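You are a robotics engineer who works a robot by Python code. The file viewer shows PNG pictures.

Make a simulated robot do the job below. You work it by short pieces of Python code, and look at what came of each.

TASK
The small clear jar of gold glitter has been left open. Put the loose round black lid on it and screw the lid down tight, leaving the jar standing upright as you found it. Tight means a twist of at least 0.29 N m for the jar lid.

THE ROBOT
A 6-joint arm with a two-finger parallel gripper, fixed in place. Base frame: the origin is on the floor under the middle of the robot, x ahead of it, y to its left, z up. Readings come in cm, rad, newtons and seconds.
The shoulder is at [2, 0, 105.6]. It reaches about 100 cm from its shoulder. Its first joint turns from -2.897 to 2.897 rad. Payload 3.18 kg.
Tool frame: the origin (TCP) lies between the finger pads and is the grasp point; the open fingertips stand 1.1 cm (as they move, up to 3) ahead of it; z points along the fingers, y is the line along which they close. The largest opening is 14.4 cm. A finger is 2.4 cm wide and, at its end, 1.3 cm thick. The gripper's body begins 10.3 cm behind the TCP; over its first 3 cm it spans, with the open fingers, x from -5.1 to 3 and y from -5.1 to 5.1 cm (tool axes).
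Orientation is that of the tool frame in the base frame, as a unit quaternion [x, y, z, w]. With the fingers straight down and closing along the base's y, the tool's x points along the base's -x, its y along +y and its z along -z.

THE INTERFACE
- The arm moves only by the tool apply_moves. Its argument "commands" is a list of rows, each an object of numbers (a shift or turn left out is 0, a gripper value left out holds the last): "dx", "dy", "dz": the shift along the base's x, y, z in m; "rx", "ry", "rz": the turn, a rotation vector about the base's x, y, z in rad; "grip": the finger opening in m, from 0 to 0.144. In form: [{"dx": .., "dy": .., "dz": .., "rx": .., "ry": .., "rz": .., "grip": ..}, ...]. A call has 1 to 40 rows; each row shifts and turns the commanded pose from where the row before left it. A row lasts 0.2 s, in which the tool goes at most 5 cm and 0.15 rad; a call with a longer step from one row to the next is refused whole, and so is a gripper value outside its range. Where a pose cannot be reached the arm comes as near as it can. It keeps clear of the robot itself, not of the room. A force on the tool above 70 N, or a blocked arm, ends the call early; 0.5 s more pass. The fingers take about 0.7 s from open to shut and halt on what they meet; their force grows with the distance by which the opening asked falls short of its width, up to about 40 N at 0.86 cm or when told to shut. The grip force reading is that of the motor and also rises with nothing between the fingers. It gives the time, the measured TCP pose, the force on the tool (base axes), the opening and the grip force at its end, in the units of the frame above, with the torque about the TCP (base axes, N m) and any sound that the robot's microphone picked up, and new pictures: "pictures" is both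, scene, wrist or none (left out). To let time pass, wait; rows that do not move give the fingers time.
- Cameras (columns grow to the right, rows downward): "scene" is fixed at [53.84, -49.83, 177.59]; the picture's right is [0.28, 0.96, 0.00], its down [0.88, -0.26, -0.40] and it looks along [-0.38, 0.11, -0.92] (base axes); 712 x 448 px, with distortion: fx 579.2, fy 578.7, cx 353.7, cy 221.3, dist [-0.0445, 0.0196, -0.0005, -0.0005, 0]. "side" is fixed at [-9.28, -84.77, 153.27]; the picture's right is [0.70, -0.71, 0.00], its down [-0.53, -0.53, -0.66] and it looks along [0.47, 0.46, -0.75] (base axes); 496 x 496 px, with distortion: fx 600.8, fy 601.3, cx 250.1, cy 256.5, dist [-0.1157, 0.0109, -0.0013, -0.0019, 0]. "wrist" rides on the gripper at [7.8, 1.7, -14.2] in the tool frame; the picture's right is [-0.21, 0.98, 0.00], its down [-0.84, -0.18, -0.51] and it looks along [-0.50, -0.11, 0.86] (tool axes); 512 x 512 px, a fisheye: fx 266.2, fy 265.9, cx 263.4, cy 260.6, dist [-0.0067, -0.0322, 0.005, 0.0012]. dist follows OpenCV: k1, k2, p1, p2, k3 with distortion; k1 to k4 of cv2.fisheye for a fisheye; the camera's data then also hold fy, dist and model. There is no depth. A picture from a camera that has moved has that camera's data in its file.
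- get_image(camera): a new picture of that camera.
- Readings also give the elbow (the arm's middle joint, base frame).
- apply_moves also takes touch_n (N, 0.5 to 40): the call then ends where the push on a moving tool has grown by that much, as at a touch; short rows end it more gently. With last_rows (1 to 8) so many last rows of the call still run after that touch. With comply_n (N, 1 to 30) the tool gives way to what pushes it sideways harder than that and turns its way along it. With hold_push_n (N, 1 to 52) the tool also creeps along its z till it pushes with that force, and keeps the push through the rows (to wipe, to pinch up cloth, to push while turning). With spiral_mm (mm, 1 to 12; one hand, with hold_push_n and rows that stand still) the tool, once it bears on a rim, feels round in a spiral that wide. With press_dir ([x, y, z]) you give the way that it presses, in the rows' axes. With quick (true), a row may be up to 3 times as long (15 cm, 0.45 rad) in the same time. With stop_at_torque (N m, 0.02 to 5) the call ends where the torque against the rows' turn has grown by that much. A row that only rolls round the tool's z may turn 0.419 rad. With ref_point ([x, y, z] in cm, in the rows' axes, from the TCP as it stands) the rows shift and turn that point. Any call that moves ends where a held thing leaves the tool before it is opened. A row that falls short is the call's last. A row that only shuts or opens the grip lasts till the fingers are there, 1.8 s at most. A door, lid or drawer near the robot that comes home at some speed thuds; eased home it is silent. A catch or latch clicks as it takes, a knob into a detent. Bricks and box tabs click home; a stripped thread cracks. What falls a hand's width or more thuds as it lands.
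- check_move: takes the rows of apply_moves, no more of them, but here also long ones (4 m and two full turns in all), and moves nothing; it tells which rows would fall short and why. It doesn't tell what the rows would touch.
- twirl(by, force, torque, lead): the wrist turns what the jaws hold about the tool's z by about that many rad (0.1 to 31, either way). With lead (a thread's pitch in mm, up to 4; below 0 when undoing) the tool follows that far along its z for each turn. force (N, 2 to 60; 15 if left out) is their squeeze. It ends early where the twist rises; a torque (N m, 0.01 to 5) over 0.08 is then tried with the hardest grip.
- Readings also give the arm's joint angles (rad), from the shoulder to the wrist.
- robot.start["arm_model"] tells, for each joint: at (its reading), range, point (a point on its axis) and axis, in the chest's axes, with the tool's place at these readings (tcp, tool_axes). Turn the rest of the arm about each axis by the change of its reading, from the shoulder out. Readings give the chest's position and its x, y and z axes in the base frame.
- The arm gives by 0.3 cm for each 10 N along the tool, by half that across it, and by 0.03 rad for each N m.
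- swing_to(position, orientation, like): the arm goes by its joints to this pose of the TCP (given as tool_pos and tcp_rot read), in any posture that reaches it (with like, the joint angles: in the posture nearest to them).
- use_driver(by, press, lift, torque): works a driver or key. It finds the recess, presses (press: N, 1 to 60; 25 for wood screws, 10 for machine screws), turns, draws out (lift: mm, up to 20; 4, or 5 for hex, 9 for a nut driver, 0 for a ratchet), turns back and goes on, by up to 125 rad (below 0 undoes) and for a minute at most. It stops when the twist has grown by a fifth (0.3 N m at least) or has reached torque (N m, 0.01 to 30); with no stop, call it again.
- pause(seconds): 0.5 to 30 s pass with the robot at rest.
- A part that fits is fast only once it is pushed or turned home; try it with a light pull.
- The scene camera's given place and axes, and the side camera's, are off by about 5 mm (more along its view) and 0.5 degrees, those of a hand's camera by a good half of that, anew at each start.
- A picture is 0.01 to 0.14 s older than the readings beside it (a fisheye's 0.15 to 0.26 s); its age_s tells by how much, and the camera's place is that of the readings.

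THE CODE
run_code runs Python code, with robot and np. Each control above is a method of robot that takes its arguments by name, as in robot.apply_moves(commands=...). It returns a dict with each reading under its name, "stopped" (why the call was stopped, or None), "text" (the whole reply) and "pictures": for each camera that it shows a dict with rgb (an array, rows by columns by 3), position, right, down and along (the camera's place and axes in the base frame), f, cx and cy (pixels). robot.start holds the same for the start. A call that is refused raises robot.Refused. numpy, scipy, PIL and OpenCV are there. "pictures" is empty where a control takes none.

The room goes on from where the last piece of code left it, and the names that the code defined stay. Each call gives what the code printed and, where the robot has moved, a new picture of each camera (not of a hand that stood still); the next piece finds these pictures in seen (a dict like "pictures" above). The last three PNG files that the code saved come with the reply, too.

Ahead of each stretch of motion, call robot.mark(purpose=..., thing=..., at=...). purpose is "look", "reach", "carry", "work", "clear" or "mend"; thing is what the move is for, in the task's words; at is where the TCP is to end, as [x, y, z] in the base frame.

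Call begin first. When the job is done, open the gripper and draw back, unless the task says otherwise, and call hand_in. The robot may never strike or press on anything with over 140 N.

Request:
begin()

```text
The code runs in /workdir/runs/start0.
time: 0.0
tool_pos: [42.73, -9.85, 95.62]
tcp_rot: [0.0, 1.0, 0.0, 0.0]
wrist_force: [-0.2, 0.0, 0.3]
torque: [0.01, -0.03, 0.01]
grip_width: 14.33
grip_force: 0.1
joint angles: [0.236, 0.281, 0.0, 2.039, 0.0, 0.822, -0.236]
elbow: [16.13, -3.43, 142.56]
chest position: [-0.02, -0.02, 105.67]
chest axes: [[1.0, 0.0, 0.0], [0.0, 1.0, 0.0], [0.0, 0.0, 1.0]]
at 0 s; pictures: scene, wrist, side
```

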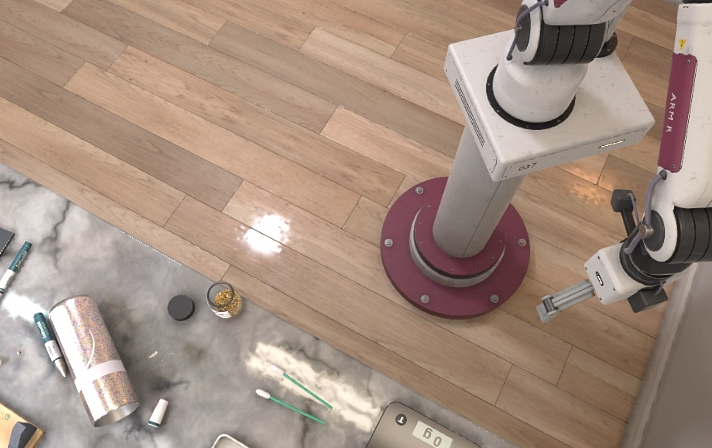

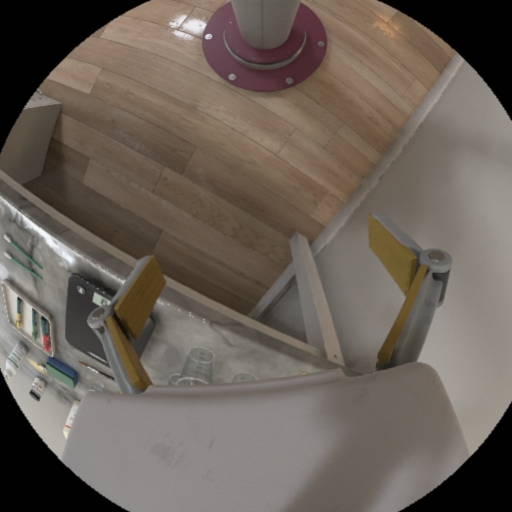

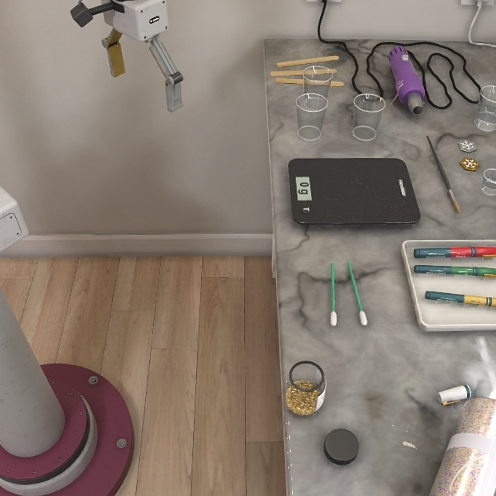

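```python
import cv2
from PIL import Image
S=robot.start
for k,v in S.items():
    if k!='pictures': print(k,':',v)
for c,p in S['pictures'].items():
    print(c,{k:(v if k!='rgb' else v.shape) for k,v in p.items()})
def crop(p,box,scale,name,interp=cv2.INTER_CUBIC):
    rgb=p['rgb'] if isinstance(p,dict) else p
    x0,y0,x1,y1=box
    im=cv2.resize(np.ascontiguousarray(rgb[y0:y1,x0:x1]),None,fx=scale,fy=scale,interpolation=interp)
    Image.fromarray(im).save(name); return im
P0=S['pictures']
crop(P0['scene'],(150,260,270,340),9,'a.png')
crop(P0['side'],(270,345,380,480),8,'b.png');
```

```text
stopped : None
text : time: 0.0
tool_pos: [42.73, -9.85, 95.62]
tcp_rot: [0.0, 1.0, 0.0, 0.0]
wrist_force: [-0.2, 0.0, 0.3]
torque: [0.01, -0.03, 0.01]
grip_width: 14.33
grip_force: 0.1
joint angles: [0.236, 0.281, 0.0, 2.039, 0.0, 0.822, -0.236]
elbow: [16.13, -3.43, 142.56]
chest position: [-0.02, -0.02, 105.67]
chest axes: [[1.0, 0.0, 0.0], [0.0, 1.0, 0.0], [0.0, 0.0, 1.0]]
time : 0.0
tool_pos : [42.73, -9.85, 95.62]
tcp_rot : [0.0, 1.0, 0.0, 0.0]
wrist_force : [-0.2, 0.0, 0.3]
torque : [0.01, -0.03, 0.01]
grip_width : 14.33
grip_force : 0.1
joint angles : [0.236, 0.281, 0.0, 2.039, 0.0, 0.822, -0.236]
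elbow : [16.13, -3.43, 142.56]
chest position : [-0.02, -0.02, 105.67]
chest axes : [[1.0, 0.0, 0.0], [0.0, 1.0, 0.0], [0.0, 0.0, 1.0]]
arm_model : {'at': [0.23544, 0.2817, 0.0, 2.03785, -0.00017, 0.82222, -0.23527], 'range': [[-2.86234, 2.86234], [-1.46608, 2.05949], [0.0, 0.0], [0.03491, 2.56563], [-2.86234, 2.86234], [-2.00713, 0.95993], [-3.00197, 3.00197]], 'point': [[2.0, 0.0, -16.84], [2.0, 0.0, 0.0], [5.19, -0.77, 11.34], [16.21, -3.41, 36.73], [26.42, -5.86, 32.21], [42.72, -9.77, 16.63], [42.72, -9.77, 9.63]], 'axis': [[0.0, 0.0, -1.0], [0.2332, 0.9724, 0.0], [0.0, 0.0, 0.0], [0.2332, 0.9724, 0.0], [0.7124, -0.1709, -0.6807], [0.2331, 0.9725, -0.0002], [-0.0001, -0.0002, -1.0]], 'slides': [False, False, False, False, False, False, False], 'tcp': [42.71, -9.77, -9.97], 'tool_axes': [[-1.0, 0.0, 0.0001], [0.0, 1.0, -0.0002], [-0.0001, -0.0002, -1.0]]}
scene {'position': array([ 53.84, -49.83, 177.59]), 'right': array([0.284 , 0.9588, 0.    ]), 'down': array([ 0.8805, -0.2608, -0.3959]), 'along': array([-0.3796,  0.1125, -0.9183]), 'f': 579.2, 'cx': 353.7, 'cy': 221.3, 'fy': 578.7, 'dist': array([-0.0445,  0.0196, -0.0005, -0.0005,  0.    ]), 'model': 'radial', 'age_s': 0.12, 'rgb': (448, 712, 3)}
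wrist {'position': array([ 34.92,  -8.09, 109.8 ]), 'right': array([ 2.101e-01,  9.777e-01, -7.000e-04]), 'down': array([ 0.8421, -0.1806,  0.5081]), 'along': array([ 0.4966, -0.1074, -0.8613]), 'f': 266.2, 'cx': 263.4, 'cy': 260.6, 'fy': 265.9, 'dist': array([-0.0067, -0.0322,  0.005 ,  0.0012]), 'model': 'fisheye', 'age_s': 0.172, 'rgb': (512, 512, 3)}
side {'position': array([ -9.28, -84.77, 153.27]), 'right': array([ 0.7016, -0.7126,  0.    ]), 'down': array([-0.5346, -0.5264, -0.6611]), 'along': array([ 0.4711,  0.4638, -0.7503]), 'f': 600.8, 'cx': 250.1, 'cy': 256.5, 'fy': 601.3, 'dist': array([-0.1157,  0.0109, -0.0013, -0.0019,  0.    ]), 'model': 'radial', 'age_s': 0.116, 'rgb': (496, 496, 3)}
at 0 s; pictures: a.png, b.png
```

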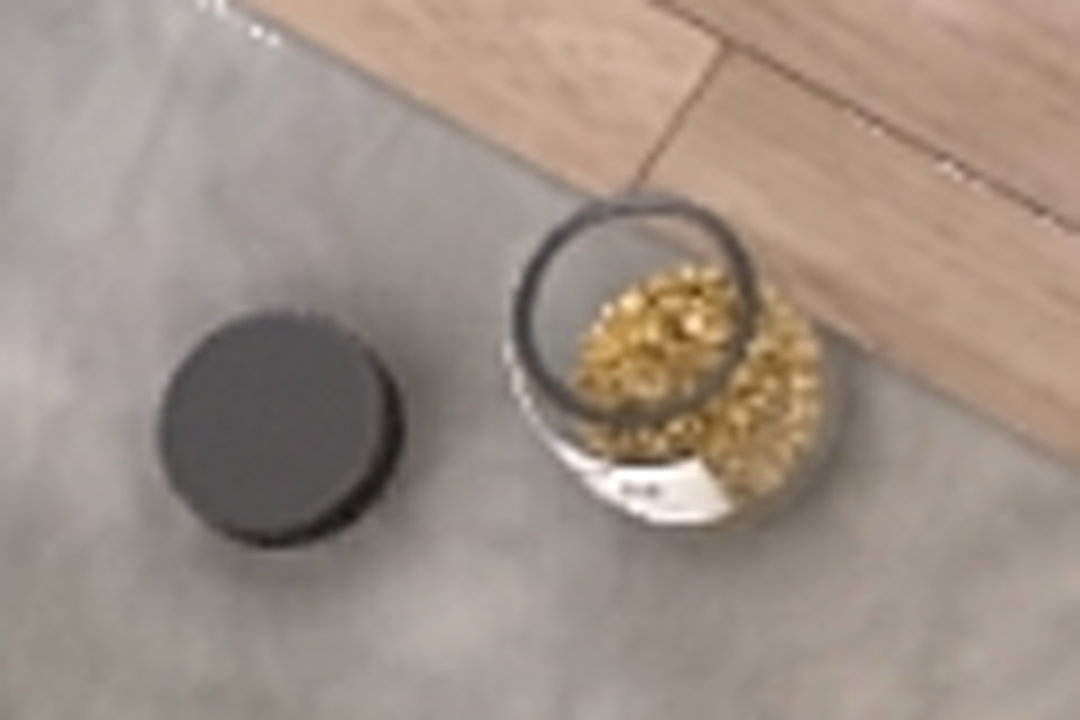

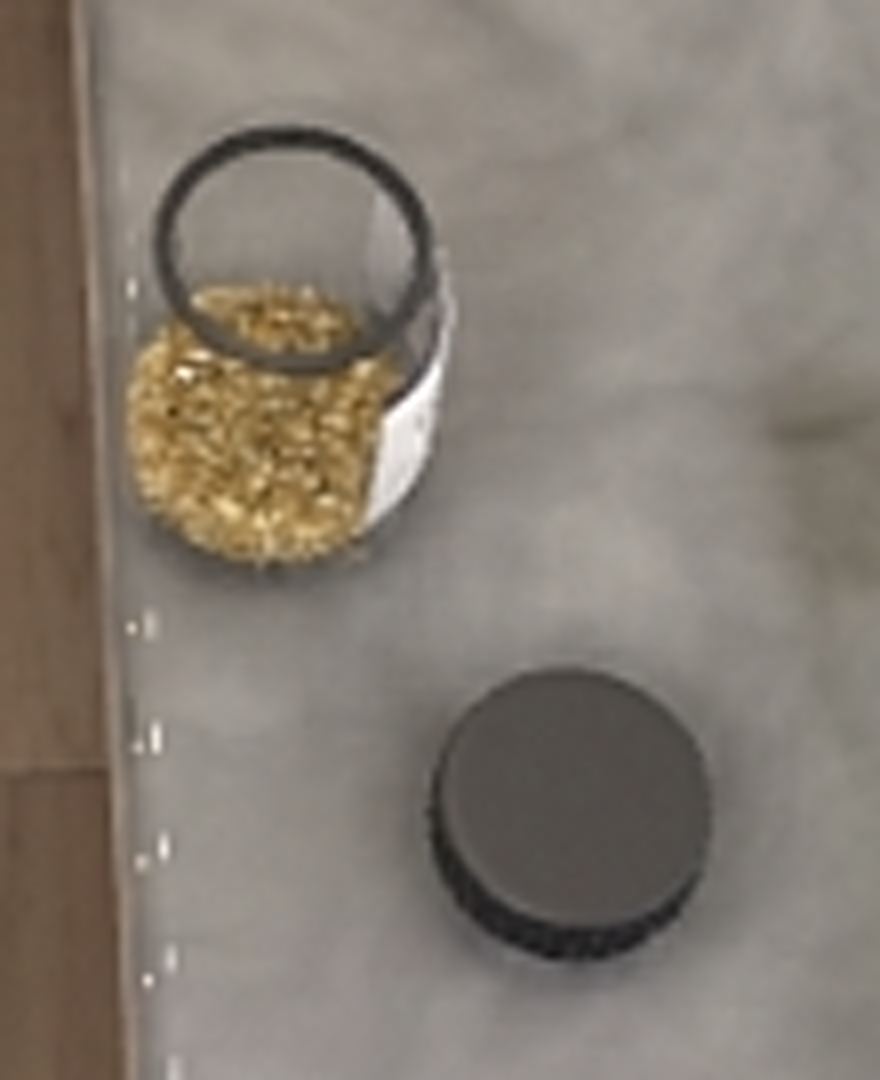

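```python
from scipy.optimize import least_squares
from scipy.spatial.transform import Rotation as Rot
np.set_printoptions(precision=3,suppress=True,linewidth=160)
def Kmat(p): return np.array([[p['f'],0,p['cx']],[0,p['fy'],p['cy']],[0,0,1.]])
def Rc(p):
    R=np.array([p['right'],p['down'],p['along']],float)
    u,s,vt=np.linalg.svd(R); return u@vt
def proj(p,X):
    X=np.atleast_2d(np.array(X,float)); c=(X-np.array(p['position']))@Rc(p).T
    x=c[:,0]/c[:,2]; y=c[:,1]/c[:,2]; d=p['dist']
    if p['model']=='fisheye':
        rr=np.hypot(c[:,0],c[:,1])+1e-12; th=np.arctan2(rr,c[:,2])
        td=th*(1+d[0]*th**2+d[1]*th**4+d[2]*th**6+d[3]*th**8)
        xd=td*c[:,0]/rr; yd=td*c[:,1]/rr
    else:
        r2=x*x+y*y; k=1+d[0]*r2+d[1]*r2**2+d[4]*r2**3
        xd=x*k+2*d[2]*x*y+d[3]*(r2+2*x*x); yd=y*k+d[2]*(r2+2*y*y)+2*d[3]*x*y
    return np.c_[xd*p['f']+p['cx'],yd*p['fy']+p['cy']]
def ray(p,uv):
    uv=np.array(uv,float).reshape(-1,1,2)
    if p['model']=='fisheye': n=cv2.fisheye.undistortPoints(uv,Kmat(p),np.array(p['dist'],float))
    else: n=cv2.undistortPoints(uv,Kmat(p),np.array(p['dist'],float))
    n=n.reshape(-1,2); d=np.c_[n,np.ones(len(n))]@Rc(p)
    return d/np.linalg.norm(d,axis=1)[:,None]
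def onz(p,uv,z):
    d=ray(p,uv); o=np.array(p['position']); return o+d*((z-o[2])/d[:,2])[:,None]
def tri(obs):
    A=np.zeros((3,3));b=np.zeros(3)
    for p,uv in obs:
        d=ray(p,uv)[0];M=np.eye(3)-np.outer(d,d);A+=M;b+=M@np.array(p['position'])
    X=np.linalg.solve(A,b)
    return X,[ (proj(p,X)[0]-uv) for p,uv in obs]
def uc(box,s,pt): return np.array([box[0]+(pt[0]+.5)/s-.5,box[1]+(pt[1]+.5)/s-.5])
sc,sd=P0['scene'],P0['side']
print('lid',tri([(sc,uc((150,260),9,(272,421))),(sd,uc((270,345),8,(577,795)))]))
print('rim',tri([(sc,uc((150,260),9,(637,314))),(sd,uc((270,345),8,(294,251)))]))
print('swab',tri([(sc,(262,393)),(sd,(363.5,319))]))
print('swab',tri([(sc,(325,423)),(sd,(349,262))]))
print('swab',tri([(sc,(331,407)),(sd,(333,263))]))
print('T',tri([(sc,(401,420)),(sd,(306,209))]))
crop(sc,(0,150,480,448),3,'a.png');crop(sd,(250,0,496,496),3,'b.png');crop(P0['wrist'],(0,0,512,512),2,'c.png');
```

```text
lid (array([ 21.112, -70.906,  82.159]), [array([-0.245,  0.208]), array([-0.409, -0.099])])
rim (array([ 22.805, -63.044,  87.468]), [array([-0.008,  0.008]), array([-0.013, -0.003])])
swab (array([ 38.802, -60.786,  81.413]), [array([-0.116,  0.111]), array([-0.167, -0.035])])
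swab (array([ 46.103, -52.282,  81.295]), [array([-0.115,  0.121]), array([-0.158, -0.034])])
swab (array([ 44.026, -50.693,  81.471]), [array([-0.021,  0.022]), array([-0.029, -0.007])])
T (array([ 49.099, -40.645,  82.937]), [array([ 0.518, -0.615]), array([0.713, 0.175])])
at 0 s; pictures: a.png, b.png, c.png
```

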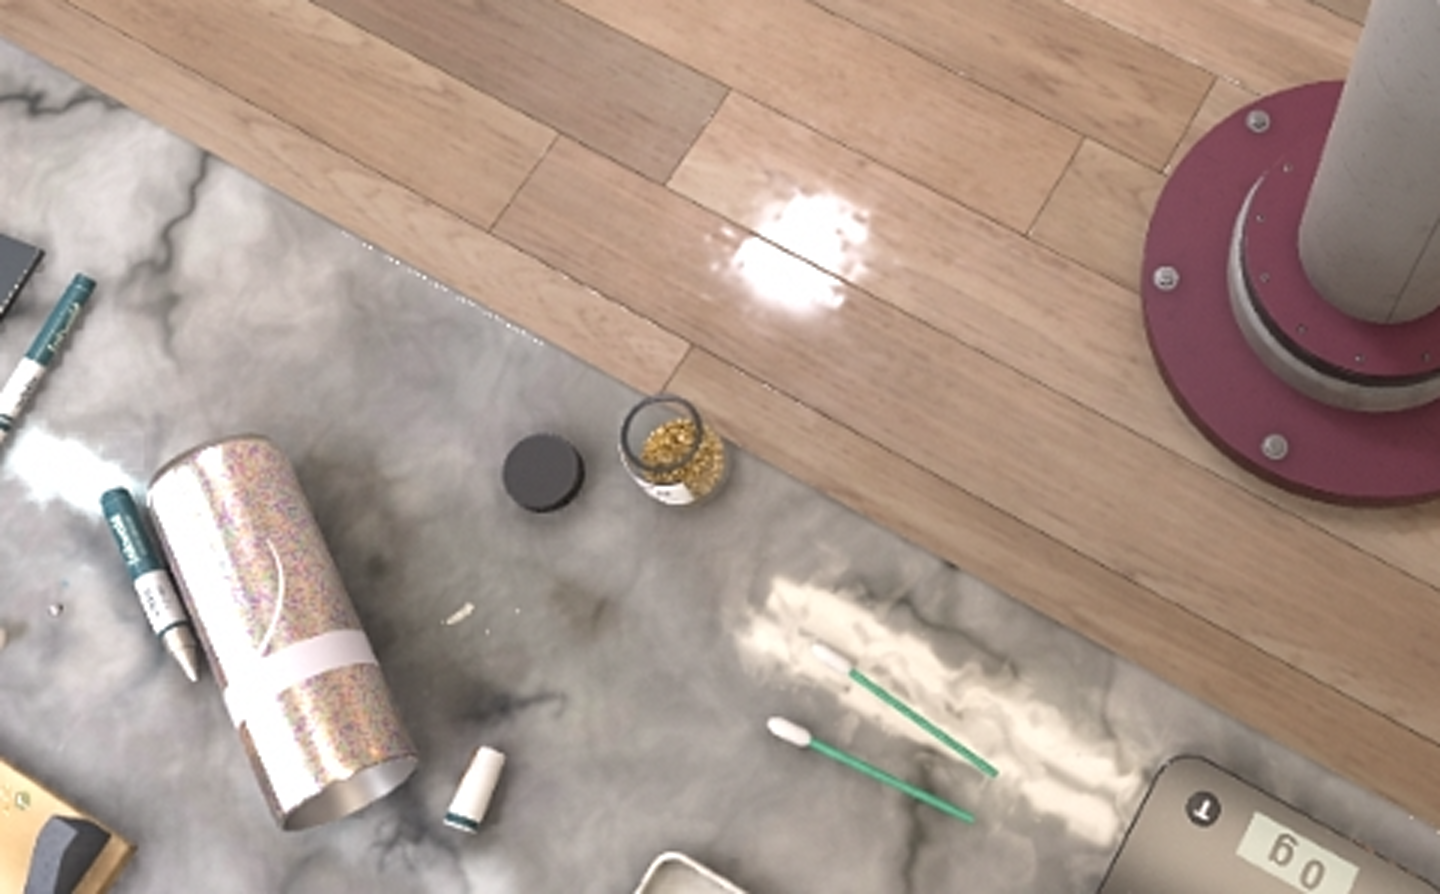

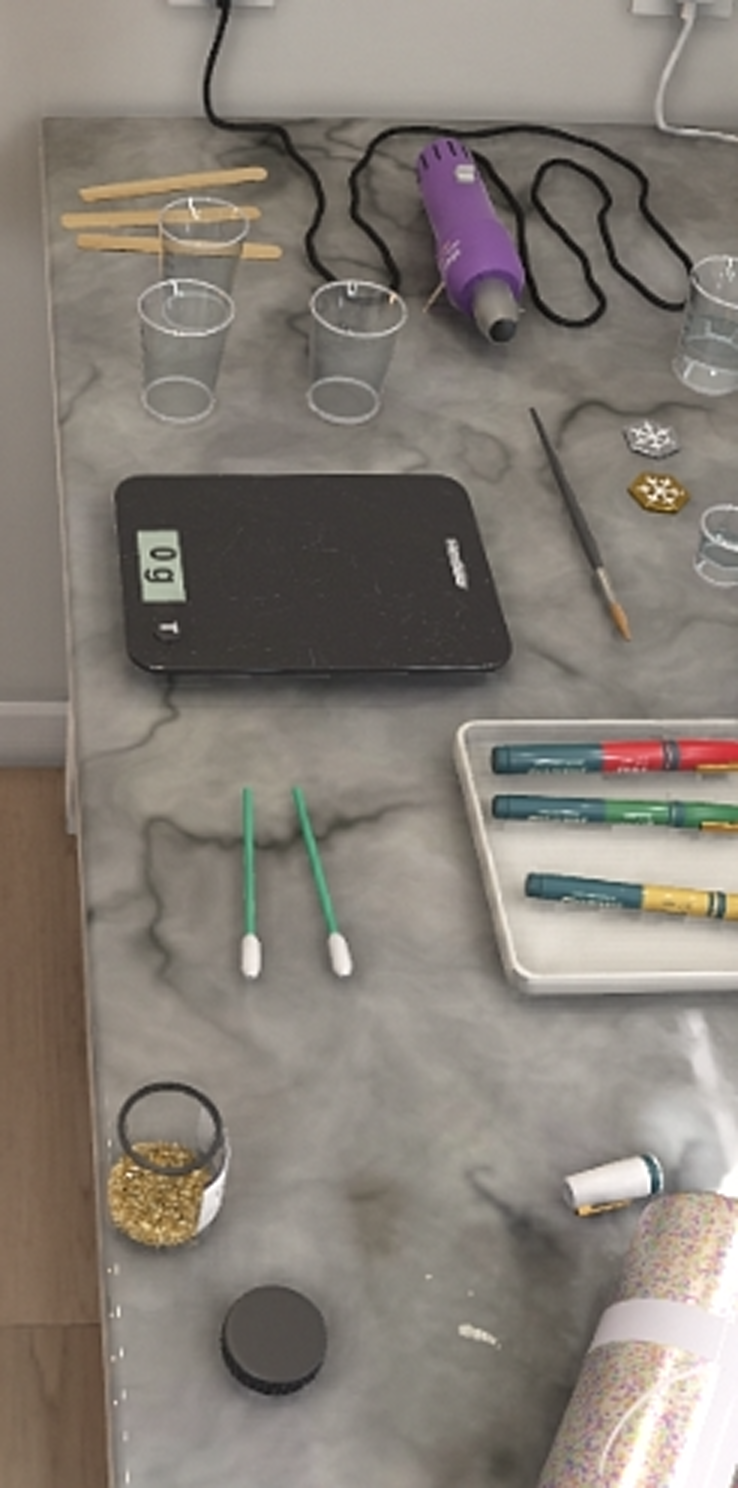

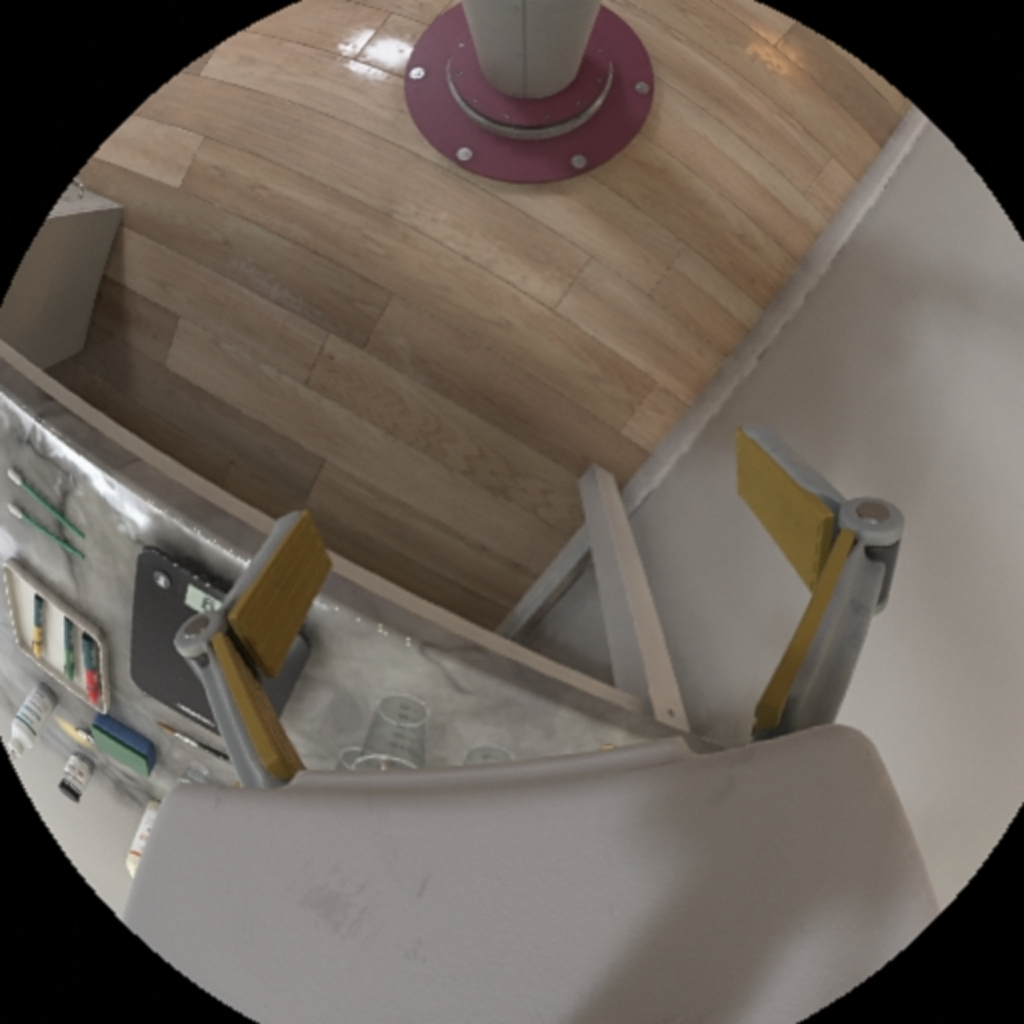

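```python
from scipy.ndimage import map_coordinates
def grab(cam,n=6):
    ps=[robot.get_image(camera=cam)['pictures'][cam] for _ in range(n)]
    p=dict(ps[-1]); p['avg']=np.mean([q['rgb'].astype(float) for q in ps],0); p['rgb']=np.clip(p['avg']+.5,0,255).astype(np.uint8); return p
sc=grab('scene');sd=grab('side');w0=grab('wrist')
def circ(c,r,a): return np.c_[c[0]+r*np.cos(a),c[1]+r*np.sin(a),np.full(len(a),c[2])]
def overlay(p,box,s,curves,name,gamma=1.0):
    x0,y0,x1,y1=box
    im=cv2.resize(np.ascontiguousarray(p['rgb'][y0:y1,x0:x1]),None,fx=s,fy=s,interpolation=cv2.INTER_CUBIC)
    im=(255*(im/255.)**gamma).astype(np.uint8)
    cols=[(255,0,0),(0,255,0),(0,128,255),(255,0,255),(255,255,0),(0,255,255)]
    for i,C in enumerate(curves):
        uv=proj(p,C) if np.shape(C)[1]==3 else np.array(C)
        for u in (uv-[x0,y0]+.5)*s-.5: cv2.circle(im,(int(round(u[0])),int(round(u[1]))),1,cols[i%6],-1)
    Image.fromarray(im).save(name)
A=np.linspace(0,2*np.pi,72,endpoint=False)
cur=[circ((21.11,-70.9,82.16),2.25,A),circ((21.11,-70.9,80.9),2.25,A),circ((22.8,-63.04,87.47),2.2,A),circ((22.8,-63.04,80.9),2.6,A),circ((22.8,-63.04,85.0),2.6,A)]
overlay(sc,(150,260,270,340),9,cur,'a.png');overlay(sd,(270,345,380,480),8,cur,'b.png')
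E=onz(sd,[uc((270,345),8,(82,20)),uc((270,345),8,(130,1060))],81);print(E)
E2=onz(sc,[uc((150,260),9,(240,0)),uc((150,260),9,(1079,467))],81);print(E2)
for e in (E,E2):
    d=e[1]-e[0];d/=np.linalg.norm(d);print(d,np.cross(d,np.array([22.8,-63.04,81])-e[0]))
print(robot.get_image(camera='side')['text'])
```

```text
[[ 26.856 -55.119  81.   ]
 [ 13.478 -68.547  81.   ]]
[[ 12.072 -70.259  81.   ]
 [ 25.897 -56.53   81.   ]]
[-0.706 -0.708  0.   ] [0.    0.    2.717]
[0.71  0.705 0.   ] [ 0.     0.    -2.437]
taken
at 0 s; pictures: a.png, b.png
```

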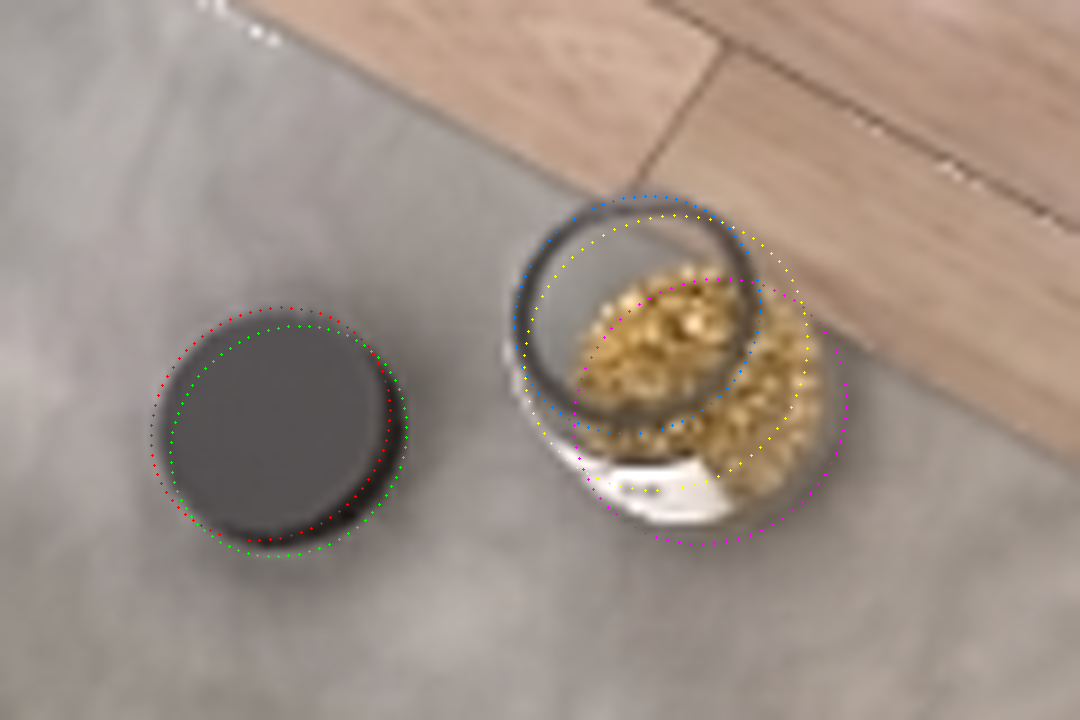

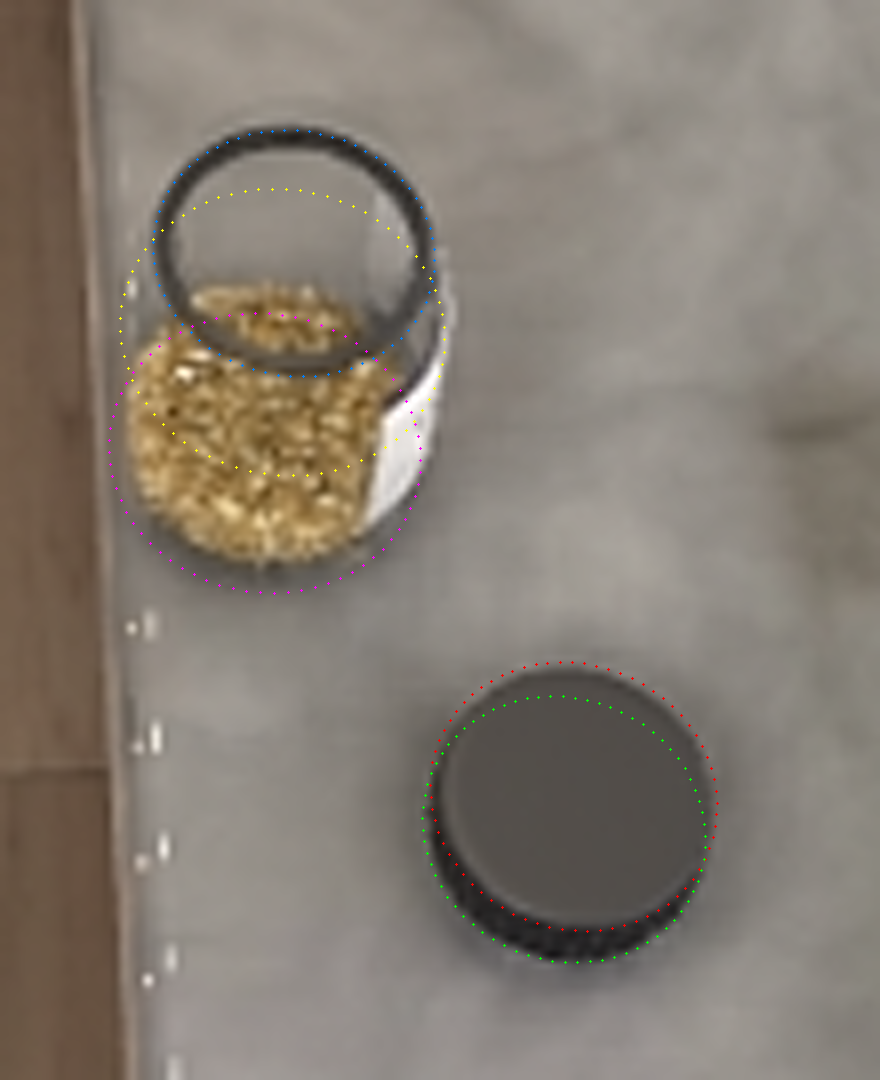

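```python
cmd=dict(p=np.array([42.73,-9.85,95.62]),yaw=0.0)
R0=Rot.from_quat([0,1,0,0])
def mkrows(pts,yaws=None,grips=None):
    rows=[];p=cmd['p'].copy();y=cmd['yaw']
    for i,q in enumerate(pts):
        d=(np.array(q)-p)/100;r=dict(dx=float(d[0]),dy=float(d[1]),dz=float(d[2]))
        if yaws is not None: r['rz']=float(yaws[i]-y);y=yaws[i]
        if grips is not None and grips[i] is not None: r['grip']=float(grips[i])
        rows.append(r);p=np.array(q,float)
    return rows,p,y
def ease(n):
    t=np.arange(1,n+1)/n; return t*t*(3-2*t)
def show(r): print(r['text'])
n=22;s=ease(n);p0=cmd['p'].copy();p1=np.array([21.1,-70.9,93.5])
pts=p0+(p1-p0)*s[:,None]; pts[:,2]=p0[2]+(p1[2]-p0[2])*s**10+1.5*np.sin(np.pi*s)
rows,pe,ye=mkrows(pts,1.55*s,[0.07]*n)
print(robot.check_move(commands=rows)['text'])
robot.mark(purpose='reach',thing='black lid',at=[21.1,-70.9,84.0])
r=robot.apply_moves(commands=rows);cmd.update(p=pe,yaw=ye);show(r);r1=r
w1=grab('wrist');sc1=grab('scene');sd1=grab('side')
crop(w1,(130,130,420,400),4,'a.png');
```

```text
would fall short: row 12, 13, 14, 15, 16, 17, 19 (row 12: joint 5 at its end (1 is at the shoulder); short by 3.4 cm and 0.087 rad; no clear posture reaches the last pose from here; it does with the tool turned by [-0.384, -0.367, 0.0] rad about the base axes)
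time: 2.8
tool_pos: [31.37, -41.13, 97.02]
tcp_rot: [-0.391, 0.92, 0.001, 0.003]
wrist_force: [0.7, 0.2, 0.4]
torque: [0.06, -0.01, 0.01]
grip_width: 7.0
grip_force: 0.0
joint angles: [0.955, 0.45, 0.0, 1.717, 0.005, 0.972, -1.763]
elbow: [13.9, -16.59, 139.45]
out of reach, approached as far as the arm can: row 12 (row 12: joint 5 at its end (1 is at the shoulder); short by 3.4 cm and 0.087 rad)
joints allow a turn about the tool's z of: [4.712, -1.222]
chest position: [-0.02, -0.02, 105.67]
chest axes: [[1.0, 0.0, 0.0], [0.0, 1.0, 0.0], [0.0, 0.0, 1.0]]
at 3 s; pictures: scene, wrist, side, a.png
```

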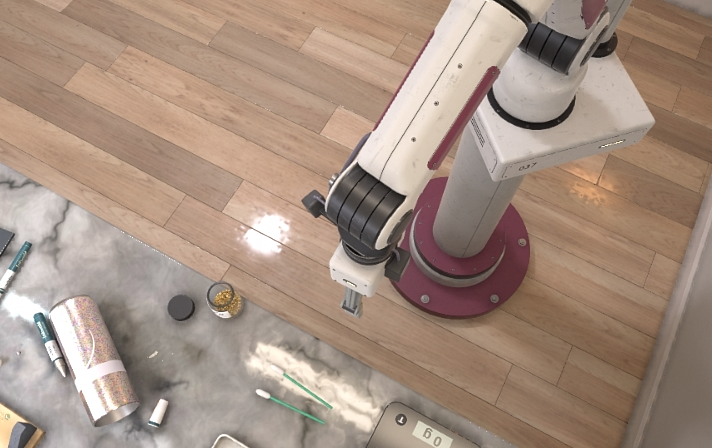

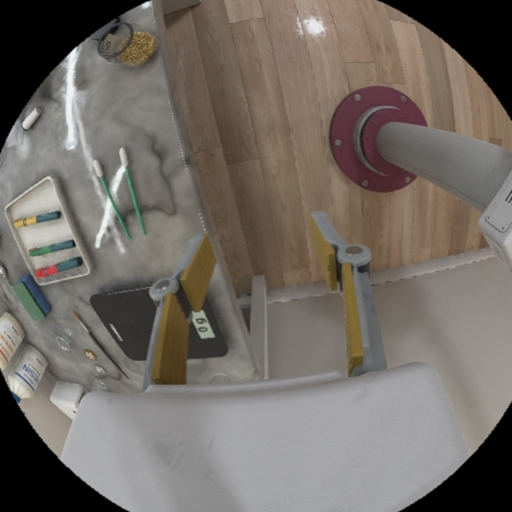

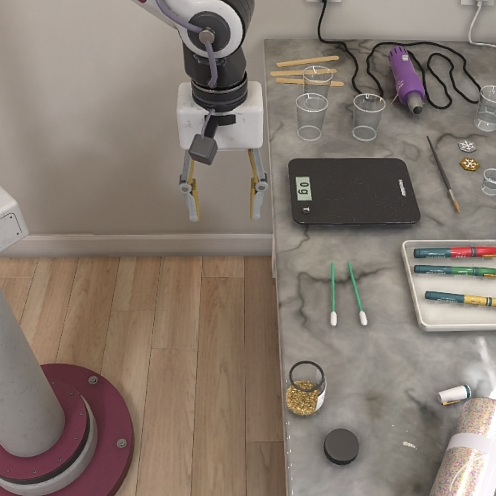

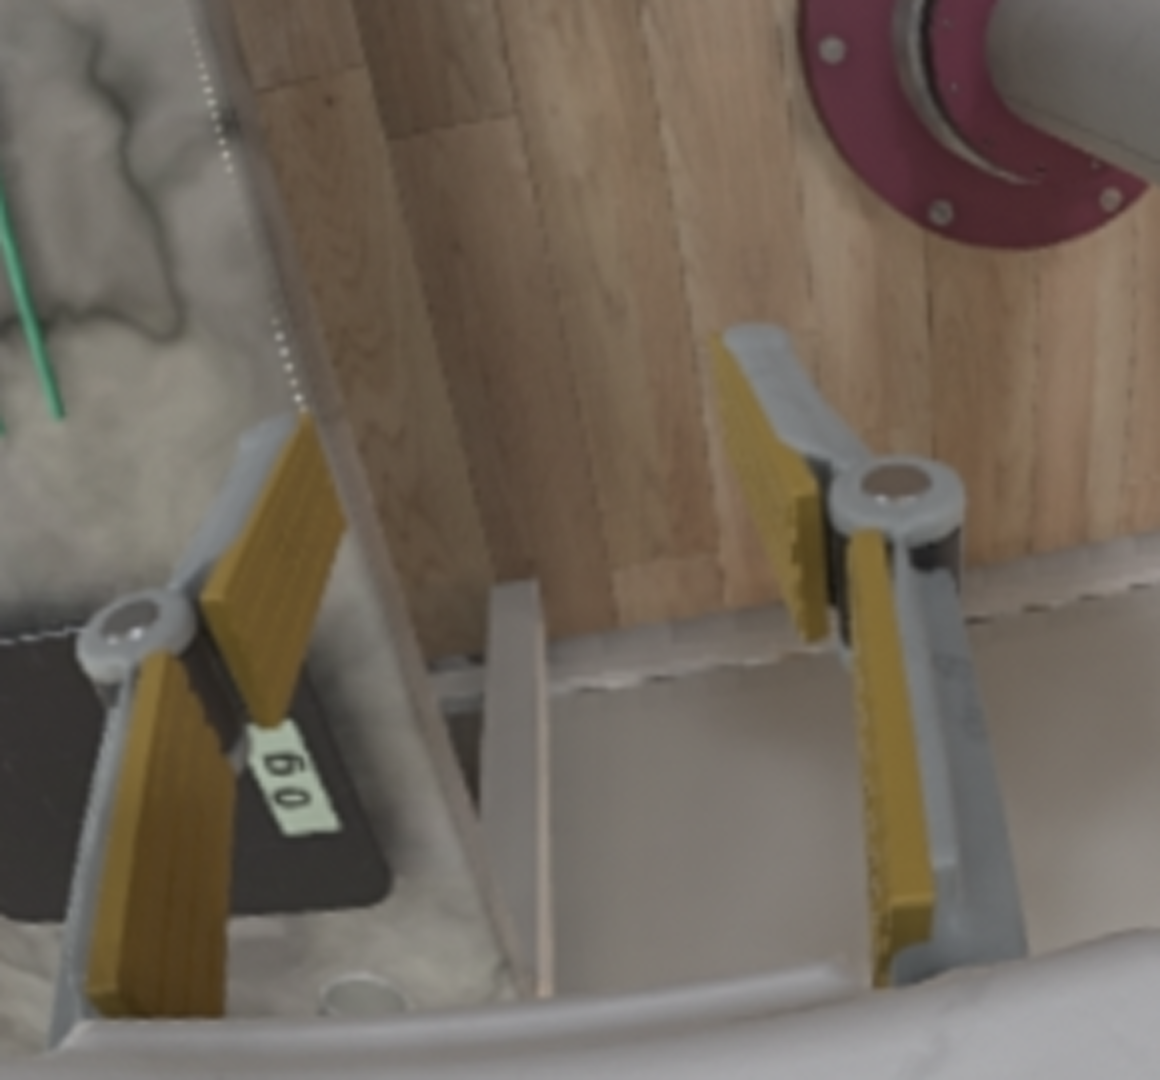

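```python
AM=S['arm_model'];q0=np.array(AM['at']);RNG=np.array(AM['range']);PT=np.array(AM['point']);AX=np.array(AM['axis']);CH=np.array([0,0,105.6])
def fk(q,full=False):
    R=np.eye(3);t=np.zeros(3);pts=[]
    for i in range(7):
        pts.append(R@PT[i]+t+CH)
        if i==2: continue
        Ri=Rot.from_rotvec(AX[i]/np.linalg.norm(AX[i])*(q[i]-q0[i])).as_matrix()
        t=t+R@(PT[i]-Ri@PT[i]);R=R@Ri
    out=(R@np.array(AM['tcp'])+t+CH,R@np.array(AM['tool_axes']).T)
    return out+(np.array(pts),) if full else out
print(fk(r1['joint angles']),r1['tool_pos'])
def ik(p,R,qi):
    idx=[0,1,3,4,5,6]
    def f(x):
        q=np.zeros(7);q[idx]=x;a,b=fk(q)
        return np.r_[a-p,30*Rot.from_matrix(b@R.T).as_rotvec()]
    o=least_squares(f,np.array(qi)[idx],method='lm');q=np.zeros(7);q[idx]=o.x
    return q,np.linalg.norm(o.fun)
def Rtool(az,lam): # fingers point toward azimuth az, lam from straight down
    return (Rot.from_rotvec([0,0,az])*Rot.from_rotvec([0,-lam,0])*R0).as_matrix()
G=np.array([0.6,0,2.2])
for lam in (45,50,55):
    print('lam',lam)
    for sg in (1,-1):
        q=np.array([1.25,0.8,0,1.9,0,-0.4,0])
        for ph in range(0,111,5):
            R=Rtool(np.radians(-71.7+sg*ph),np.radians(lam));p=np.array([22.8,-63.04,87.3])-R@G
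            q,e=ik(p,R,q)
            if sg==1 and ph%10==0: print(ph*sg,q,round(e,2),np.all((q>=RNG[:,0])&(q<=RNG[:,1])))
overlay(w1,(140,200,380,330),6,[],'a.png',.7);overlay(sd1,(160,100,290,235),8,[],'b.png');overlay(sc1,(310,250,400,330),10,[],'c.png')
```

```text
(array([ 31.325, -41.273,  97.04 ]), array([[-0.693, -0.721,  0.005],
       [-0.721,  0.693,  0.   ],
       [-0.003, -0.003, -1.   ]])) [31.37, -41.13, 97.02]
lam 45
0 [ 1.252  0.627  0.     1.987 -0.003 -0.257  0.002] 0.0 True
10 [ 1.326  0.633  0.     1.971 -0.656 -0.29   0.457] 0.0 True
20 [ 1.394  0.653  0.     1.926 -1.149 -0.375  0.759] 0.0 True
30 [ 1.452  0.686  0.     1.852 -1.497 -0.489  0.928] 0.0 True
40 [ 1.498  0.73   0.     1.753 -1.752 -0.622  1.018] 0.0 True
50 [ 1.53   0.785  0.     1.631 -1.945 -0.767  1.062] 0.0 True
60 [ 1.549  0.851  0.     1.486 -2.096 -0.922  1.079] 0.0 True
70 [ 1.557  0.928  0.     1.318 -2.217 -1.086  1.079] 0.0 True
80 [ 1.554  1.019  0.     1.121 -2.314 -1.261  1.07 ] 0.0 True
90 [ 1.544  1.131  0.     0.878 -2.391 -1.455  1.061] 0.0 True
100 [ 1.526  1.303  0.     0.505 -2.444 -1.703  1.082] 0.0 True
110 [ 1.506  1.437  0.     0.211 -2.469 -1.888  1.066] 1.72 True
lam 50
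0 [ 1.253  0.64   0.     2.05  -0.002 -0.42   0.001] 0.0 True
10 [ 1.336  0.647  0.     2.033 -0.481 -0.438  0.273] 0.0 True
20 [ 1.412  0.667  0.     1.983 -0.918 -0.49   0.511] 0.0 True
30 [ 1.476  0.701  0.     1.902 -1.286 -0.574  0.698] 0.0 True
40 [ 1.525  0.747  0.     1.795 -1.581 -0.685  0.829] 0.0 True
50 [ 1.559  0.804  0.     1.662 -1.812 -0.817  0.915] 0.0 True
60 [ 1.578  0.873  0.     1.505 -1.991 -0.967  0.968] 0.0 True
70 [ 1.585  0.955  0.     1.323 -2.131 -1.13   0.999] 0.0 True
80 [ 1.58   1.052  0.     1.108 -2.241 -1.309  1.017] 0.0 True
90 [ 1.568  1.176  0.     0.837 -2.324 -1.511  1.037] 0.0 True
100 [ 1.547  1.427  0.     0.292 -2.359 -1.822  1.144] 0.0 True
110 [ 1.527  1.459  0.     0.211 -2.399 -1.911  1.064] 2.48 True
lam 55
0 [ 1.253  0.664  0.     2.103 -0.002 -0.585  0.001] 0.0 True
10 [ 1.345  0.671  0.     2.085 -0.399 -0.593  0.18 ] 0.0 True
20 [ 1.429  0.691  0.     2.03  -0.784 -0.622  0.36 ] 0.0 True
30 [ 1.498  0.725  0.     1.943 -1.141 -0.679  0.531] 0.0 True
40 [ 1.551  0.771  0.     1.827 -1.449 -0.766  0.677] 0.0 True
50 [ 1.585  0.83   0.     1.685 -1.701 -0.882  0.789] 0.0 True
60 [ 1.604  0.901  0.     1.518 -1.899 -1.021  0.87 ] 0.0 True
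70 [ 1.61   0.986  0.     1.323 -2.054 -1.181  0.927] 0.0 True
80 [ 1.604  1.089  0.     1.091 -2.172 -1.36   0.971] 0.0 True
90 [ 1.589  1.226  0.     0.79  -2.258 -1.569  1.02 ] 0.0 True
100 [ 1.567  1.49   0.     0.211 -2.278 -1.873  1.167] 0.52 True
110 [ 1.546  1.483  0.     0.211 -2.329 -1.934  1.065] 3.22 True
at 3 s; pictures: a.png, b.png, c.png
```

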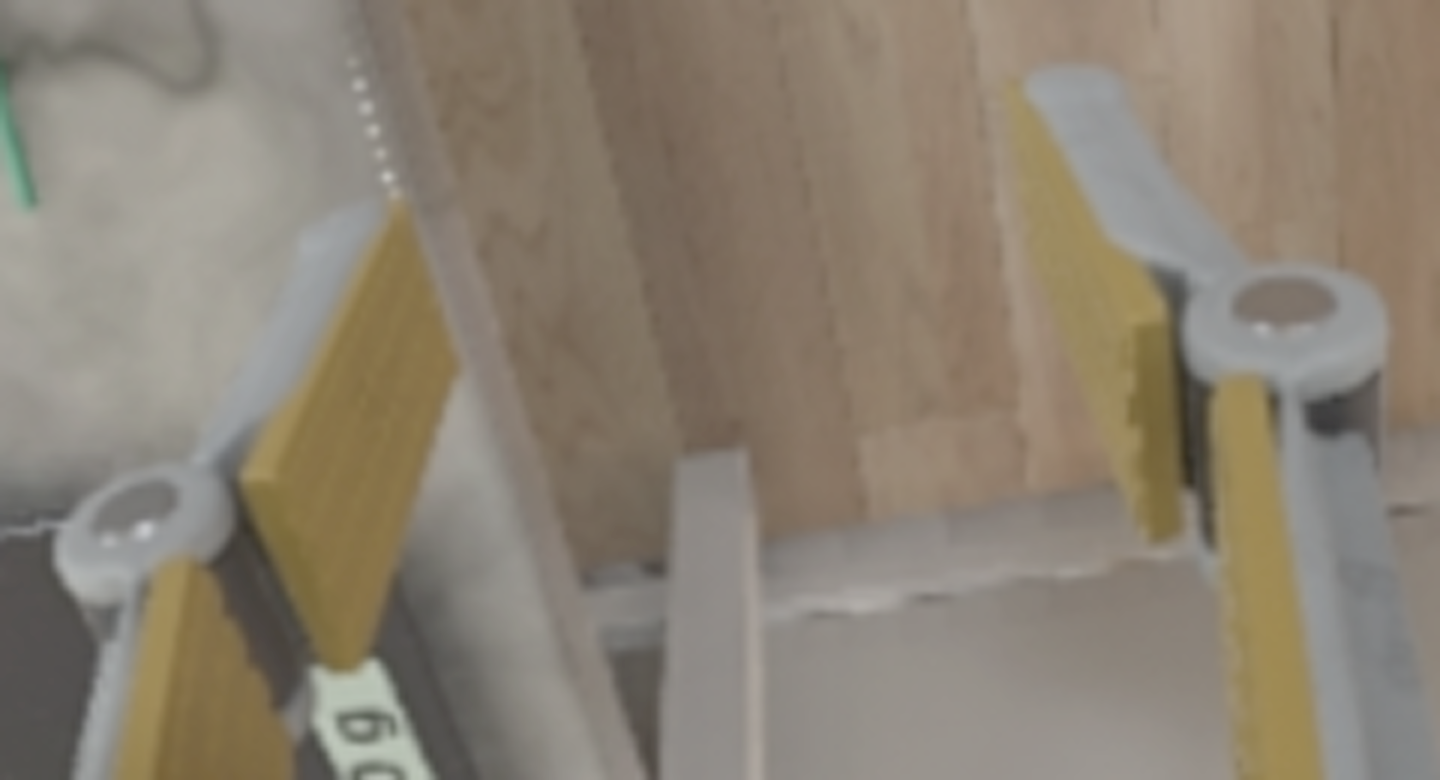

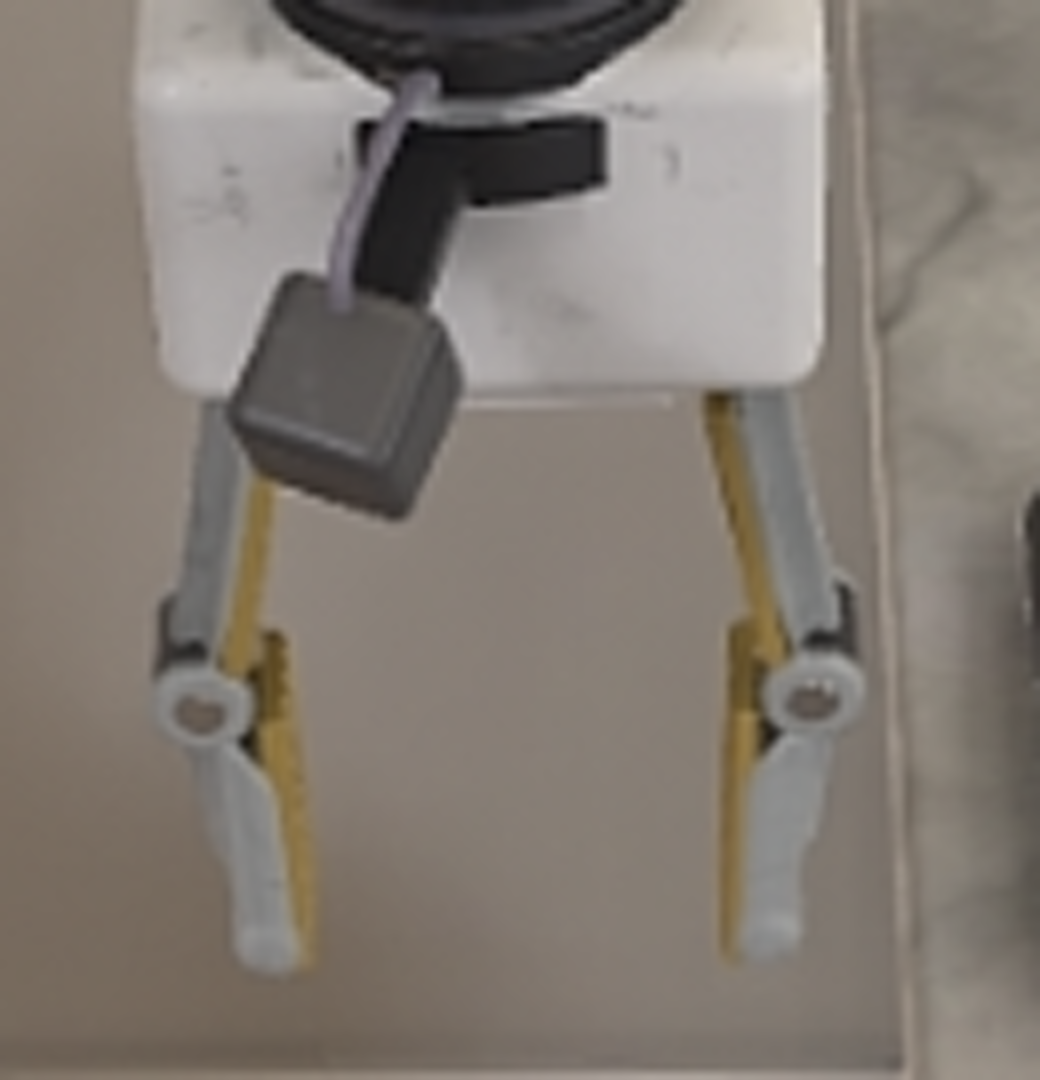

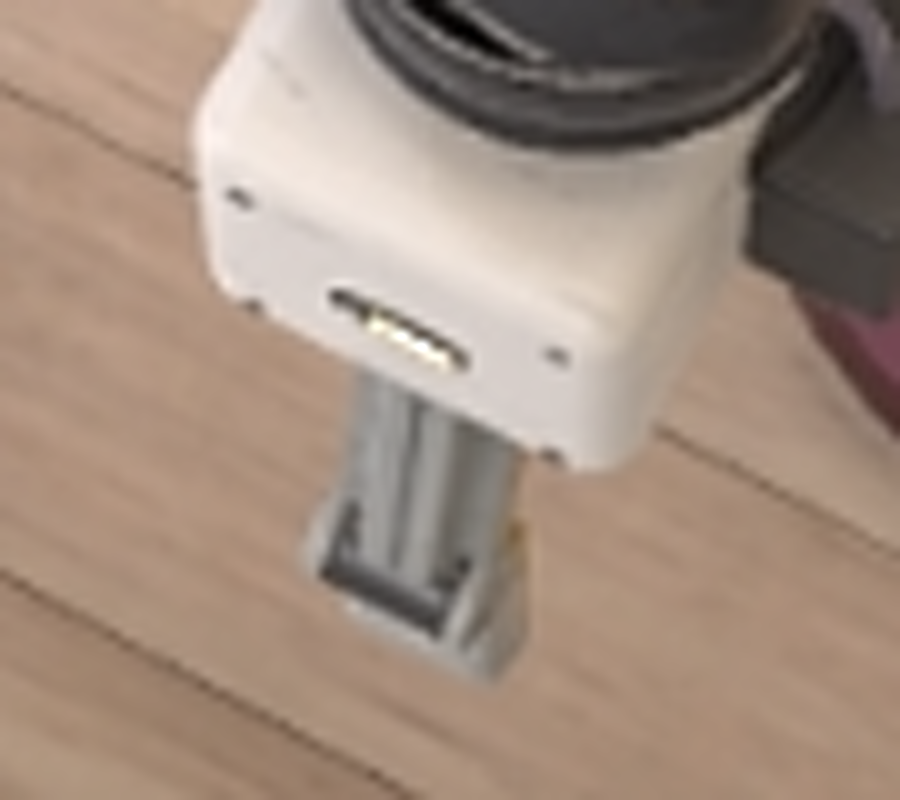

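```python
def pose(r): return np.array(r['tool_pos'],float),Rot.from_quat(r['tcp_rot']).as_matrix()
def intool(w,r):
    p,R=pose(r);c=dict(w);c['position']=R.T@(np.array(w['position'])-p)
    for k in('right','down','along'): c[k]=R.T@np.array(w[k])
    return c
t1=intool(w1,r1);t0=intool(w0,S)
for t in (t0,t1): print([t[k] for k in ('position','right','down','along')])
def ony(p,uv,y):
    d=ray(p,uv); o=np.array(p['position']); return o+d*((y-o[1])/d[:,1])[:,None]
b=(140,200)
print(ony(t1,[uc(b,6,u) for u in [(408,200),(458,365),(275,480),(360,668)]],-3.5))
print(ony(t1,[uc(b,6,u) for u in [(1003,80),(1025,255),(1133,326),(1150,543)]],3.5))
def pad(y,z0,z1,w=1.2):
    t=np.linspace(0,1,15)[:,None];c=np.array([[w,y,z0],[w,y,z1],[-w,y,z1],[-w,y,z0],[w,y,z0]])
    return np.vstack([c[i]+(c[i+1]-c[i])*t for i in range(4)])
overlay(t1,(140,200,380,330),6,[pad(-3.5,-2.5,2.8),pad(3.5,-2.5,2.8)],'a.png',.7)
overlay(t0,(90,200,450,350),4,[pad(-7.165,-4.2,1.1),pad(7.165,-4.2,1.1)],'b.png',.7)
p,R=pose(r1)
overlay(sd1,(160,100,290,235),8,[pad(-3.5,-2.5,2.8)@R.T+p,pad(3.5,-2.5,2.8)@R.T+p],'c.png')
```

```text
[array([  7.81,   1.76, -14.18]), array([-0.21 ,  0.978,  0.001]), array([-0.842, -0.181, -0.508]), array([-0.497, -0.107,  0.861])]
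[array([  7.91 ,   1.575, -14.051]), array([-0.208,  0.978, -0.   ]), array([-0.844, -0.179, -0.506]), array([-0.495, -0.105,  0.863])]
[[ 1.699 -3.5    1.714]
 [-0.334 -3.5    1.521]
 [ 1.851 -3.5   -3.934]
 [-0.166 -3.5   -3.914]]
[[-0.075  3.5    6.284]
 [-3.106  3.5    6.884]
 [ 0.87   3.5   -2.314]
 [-1.595  3.5   -2.199]]
at 3 s; pictures: a.png, b.png, c.png
```

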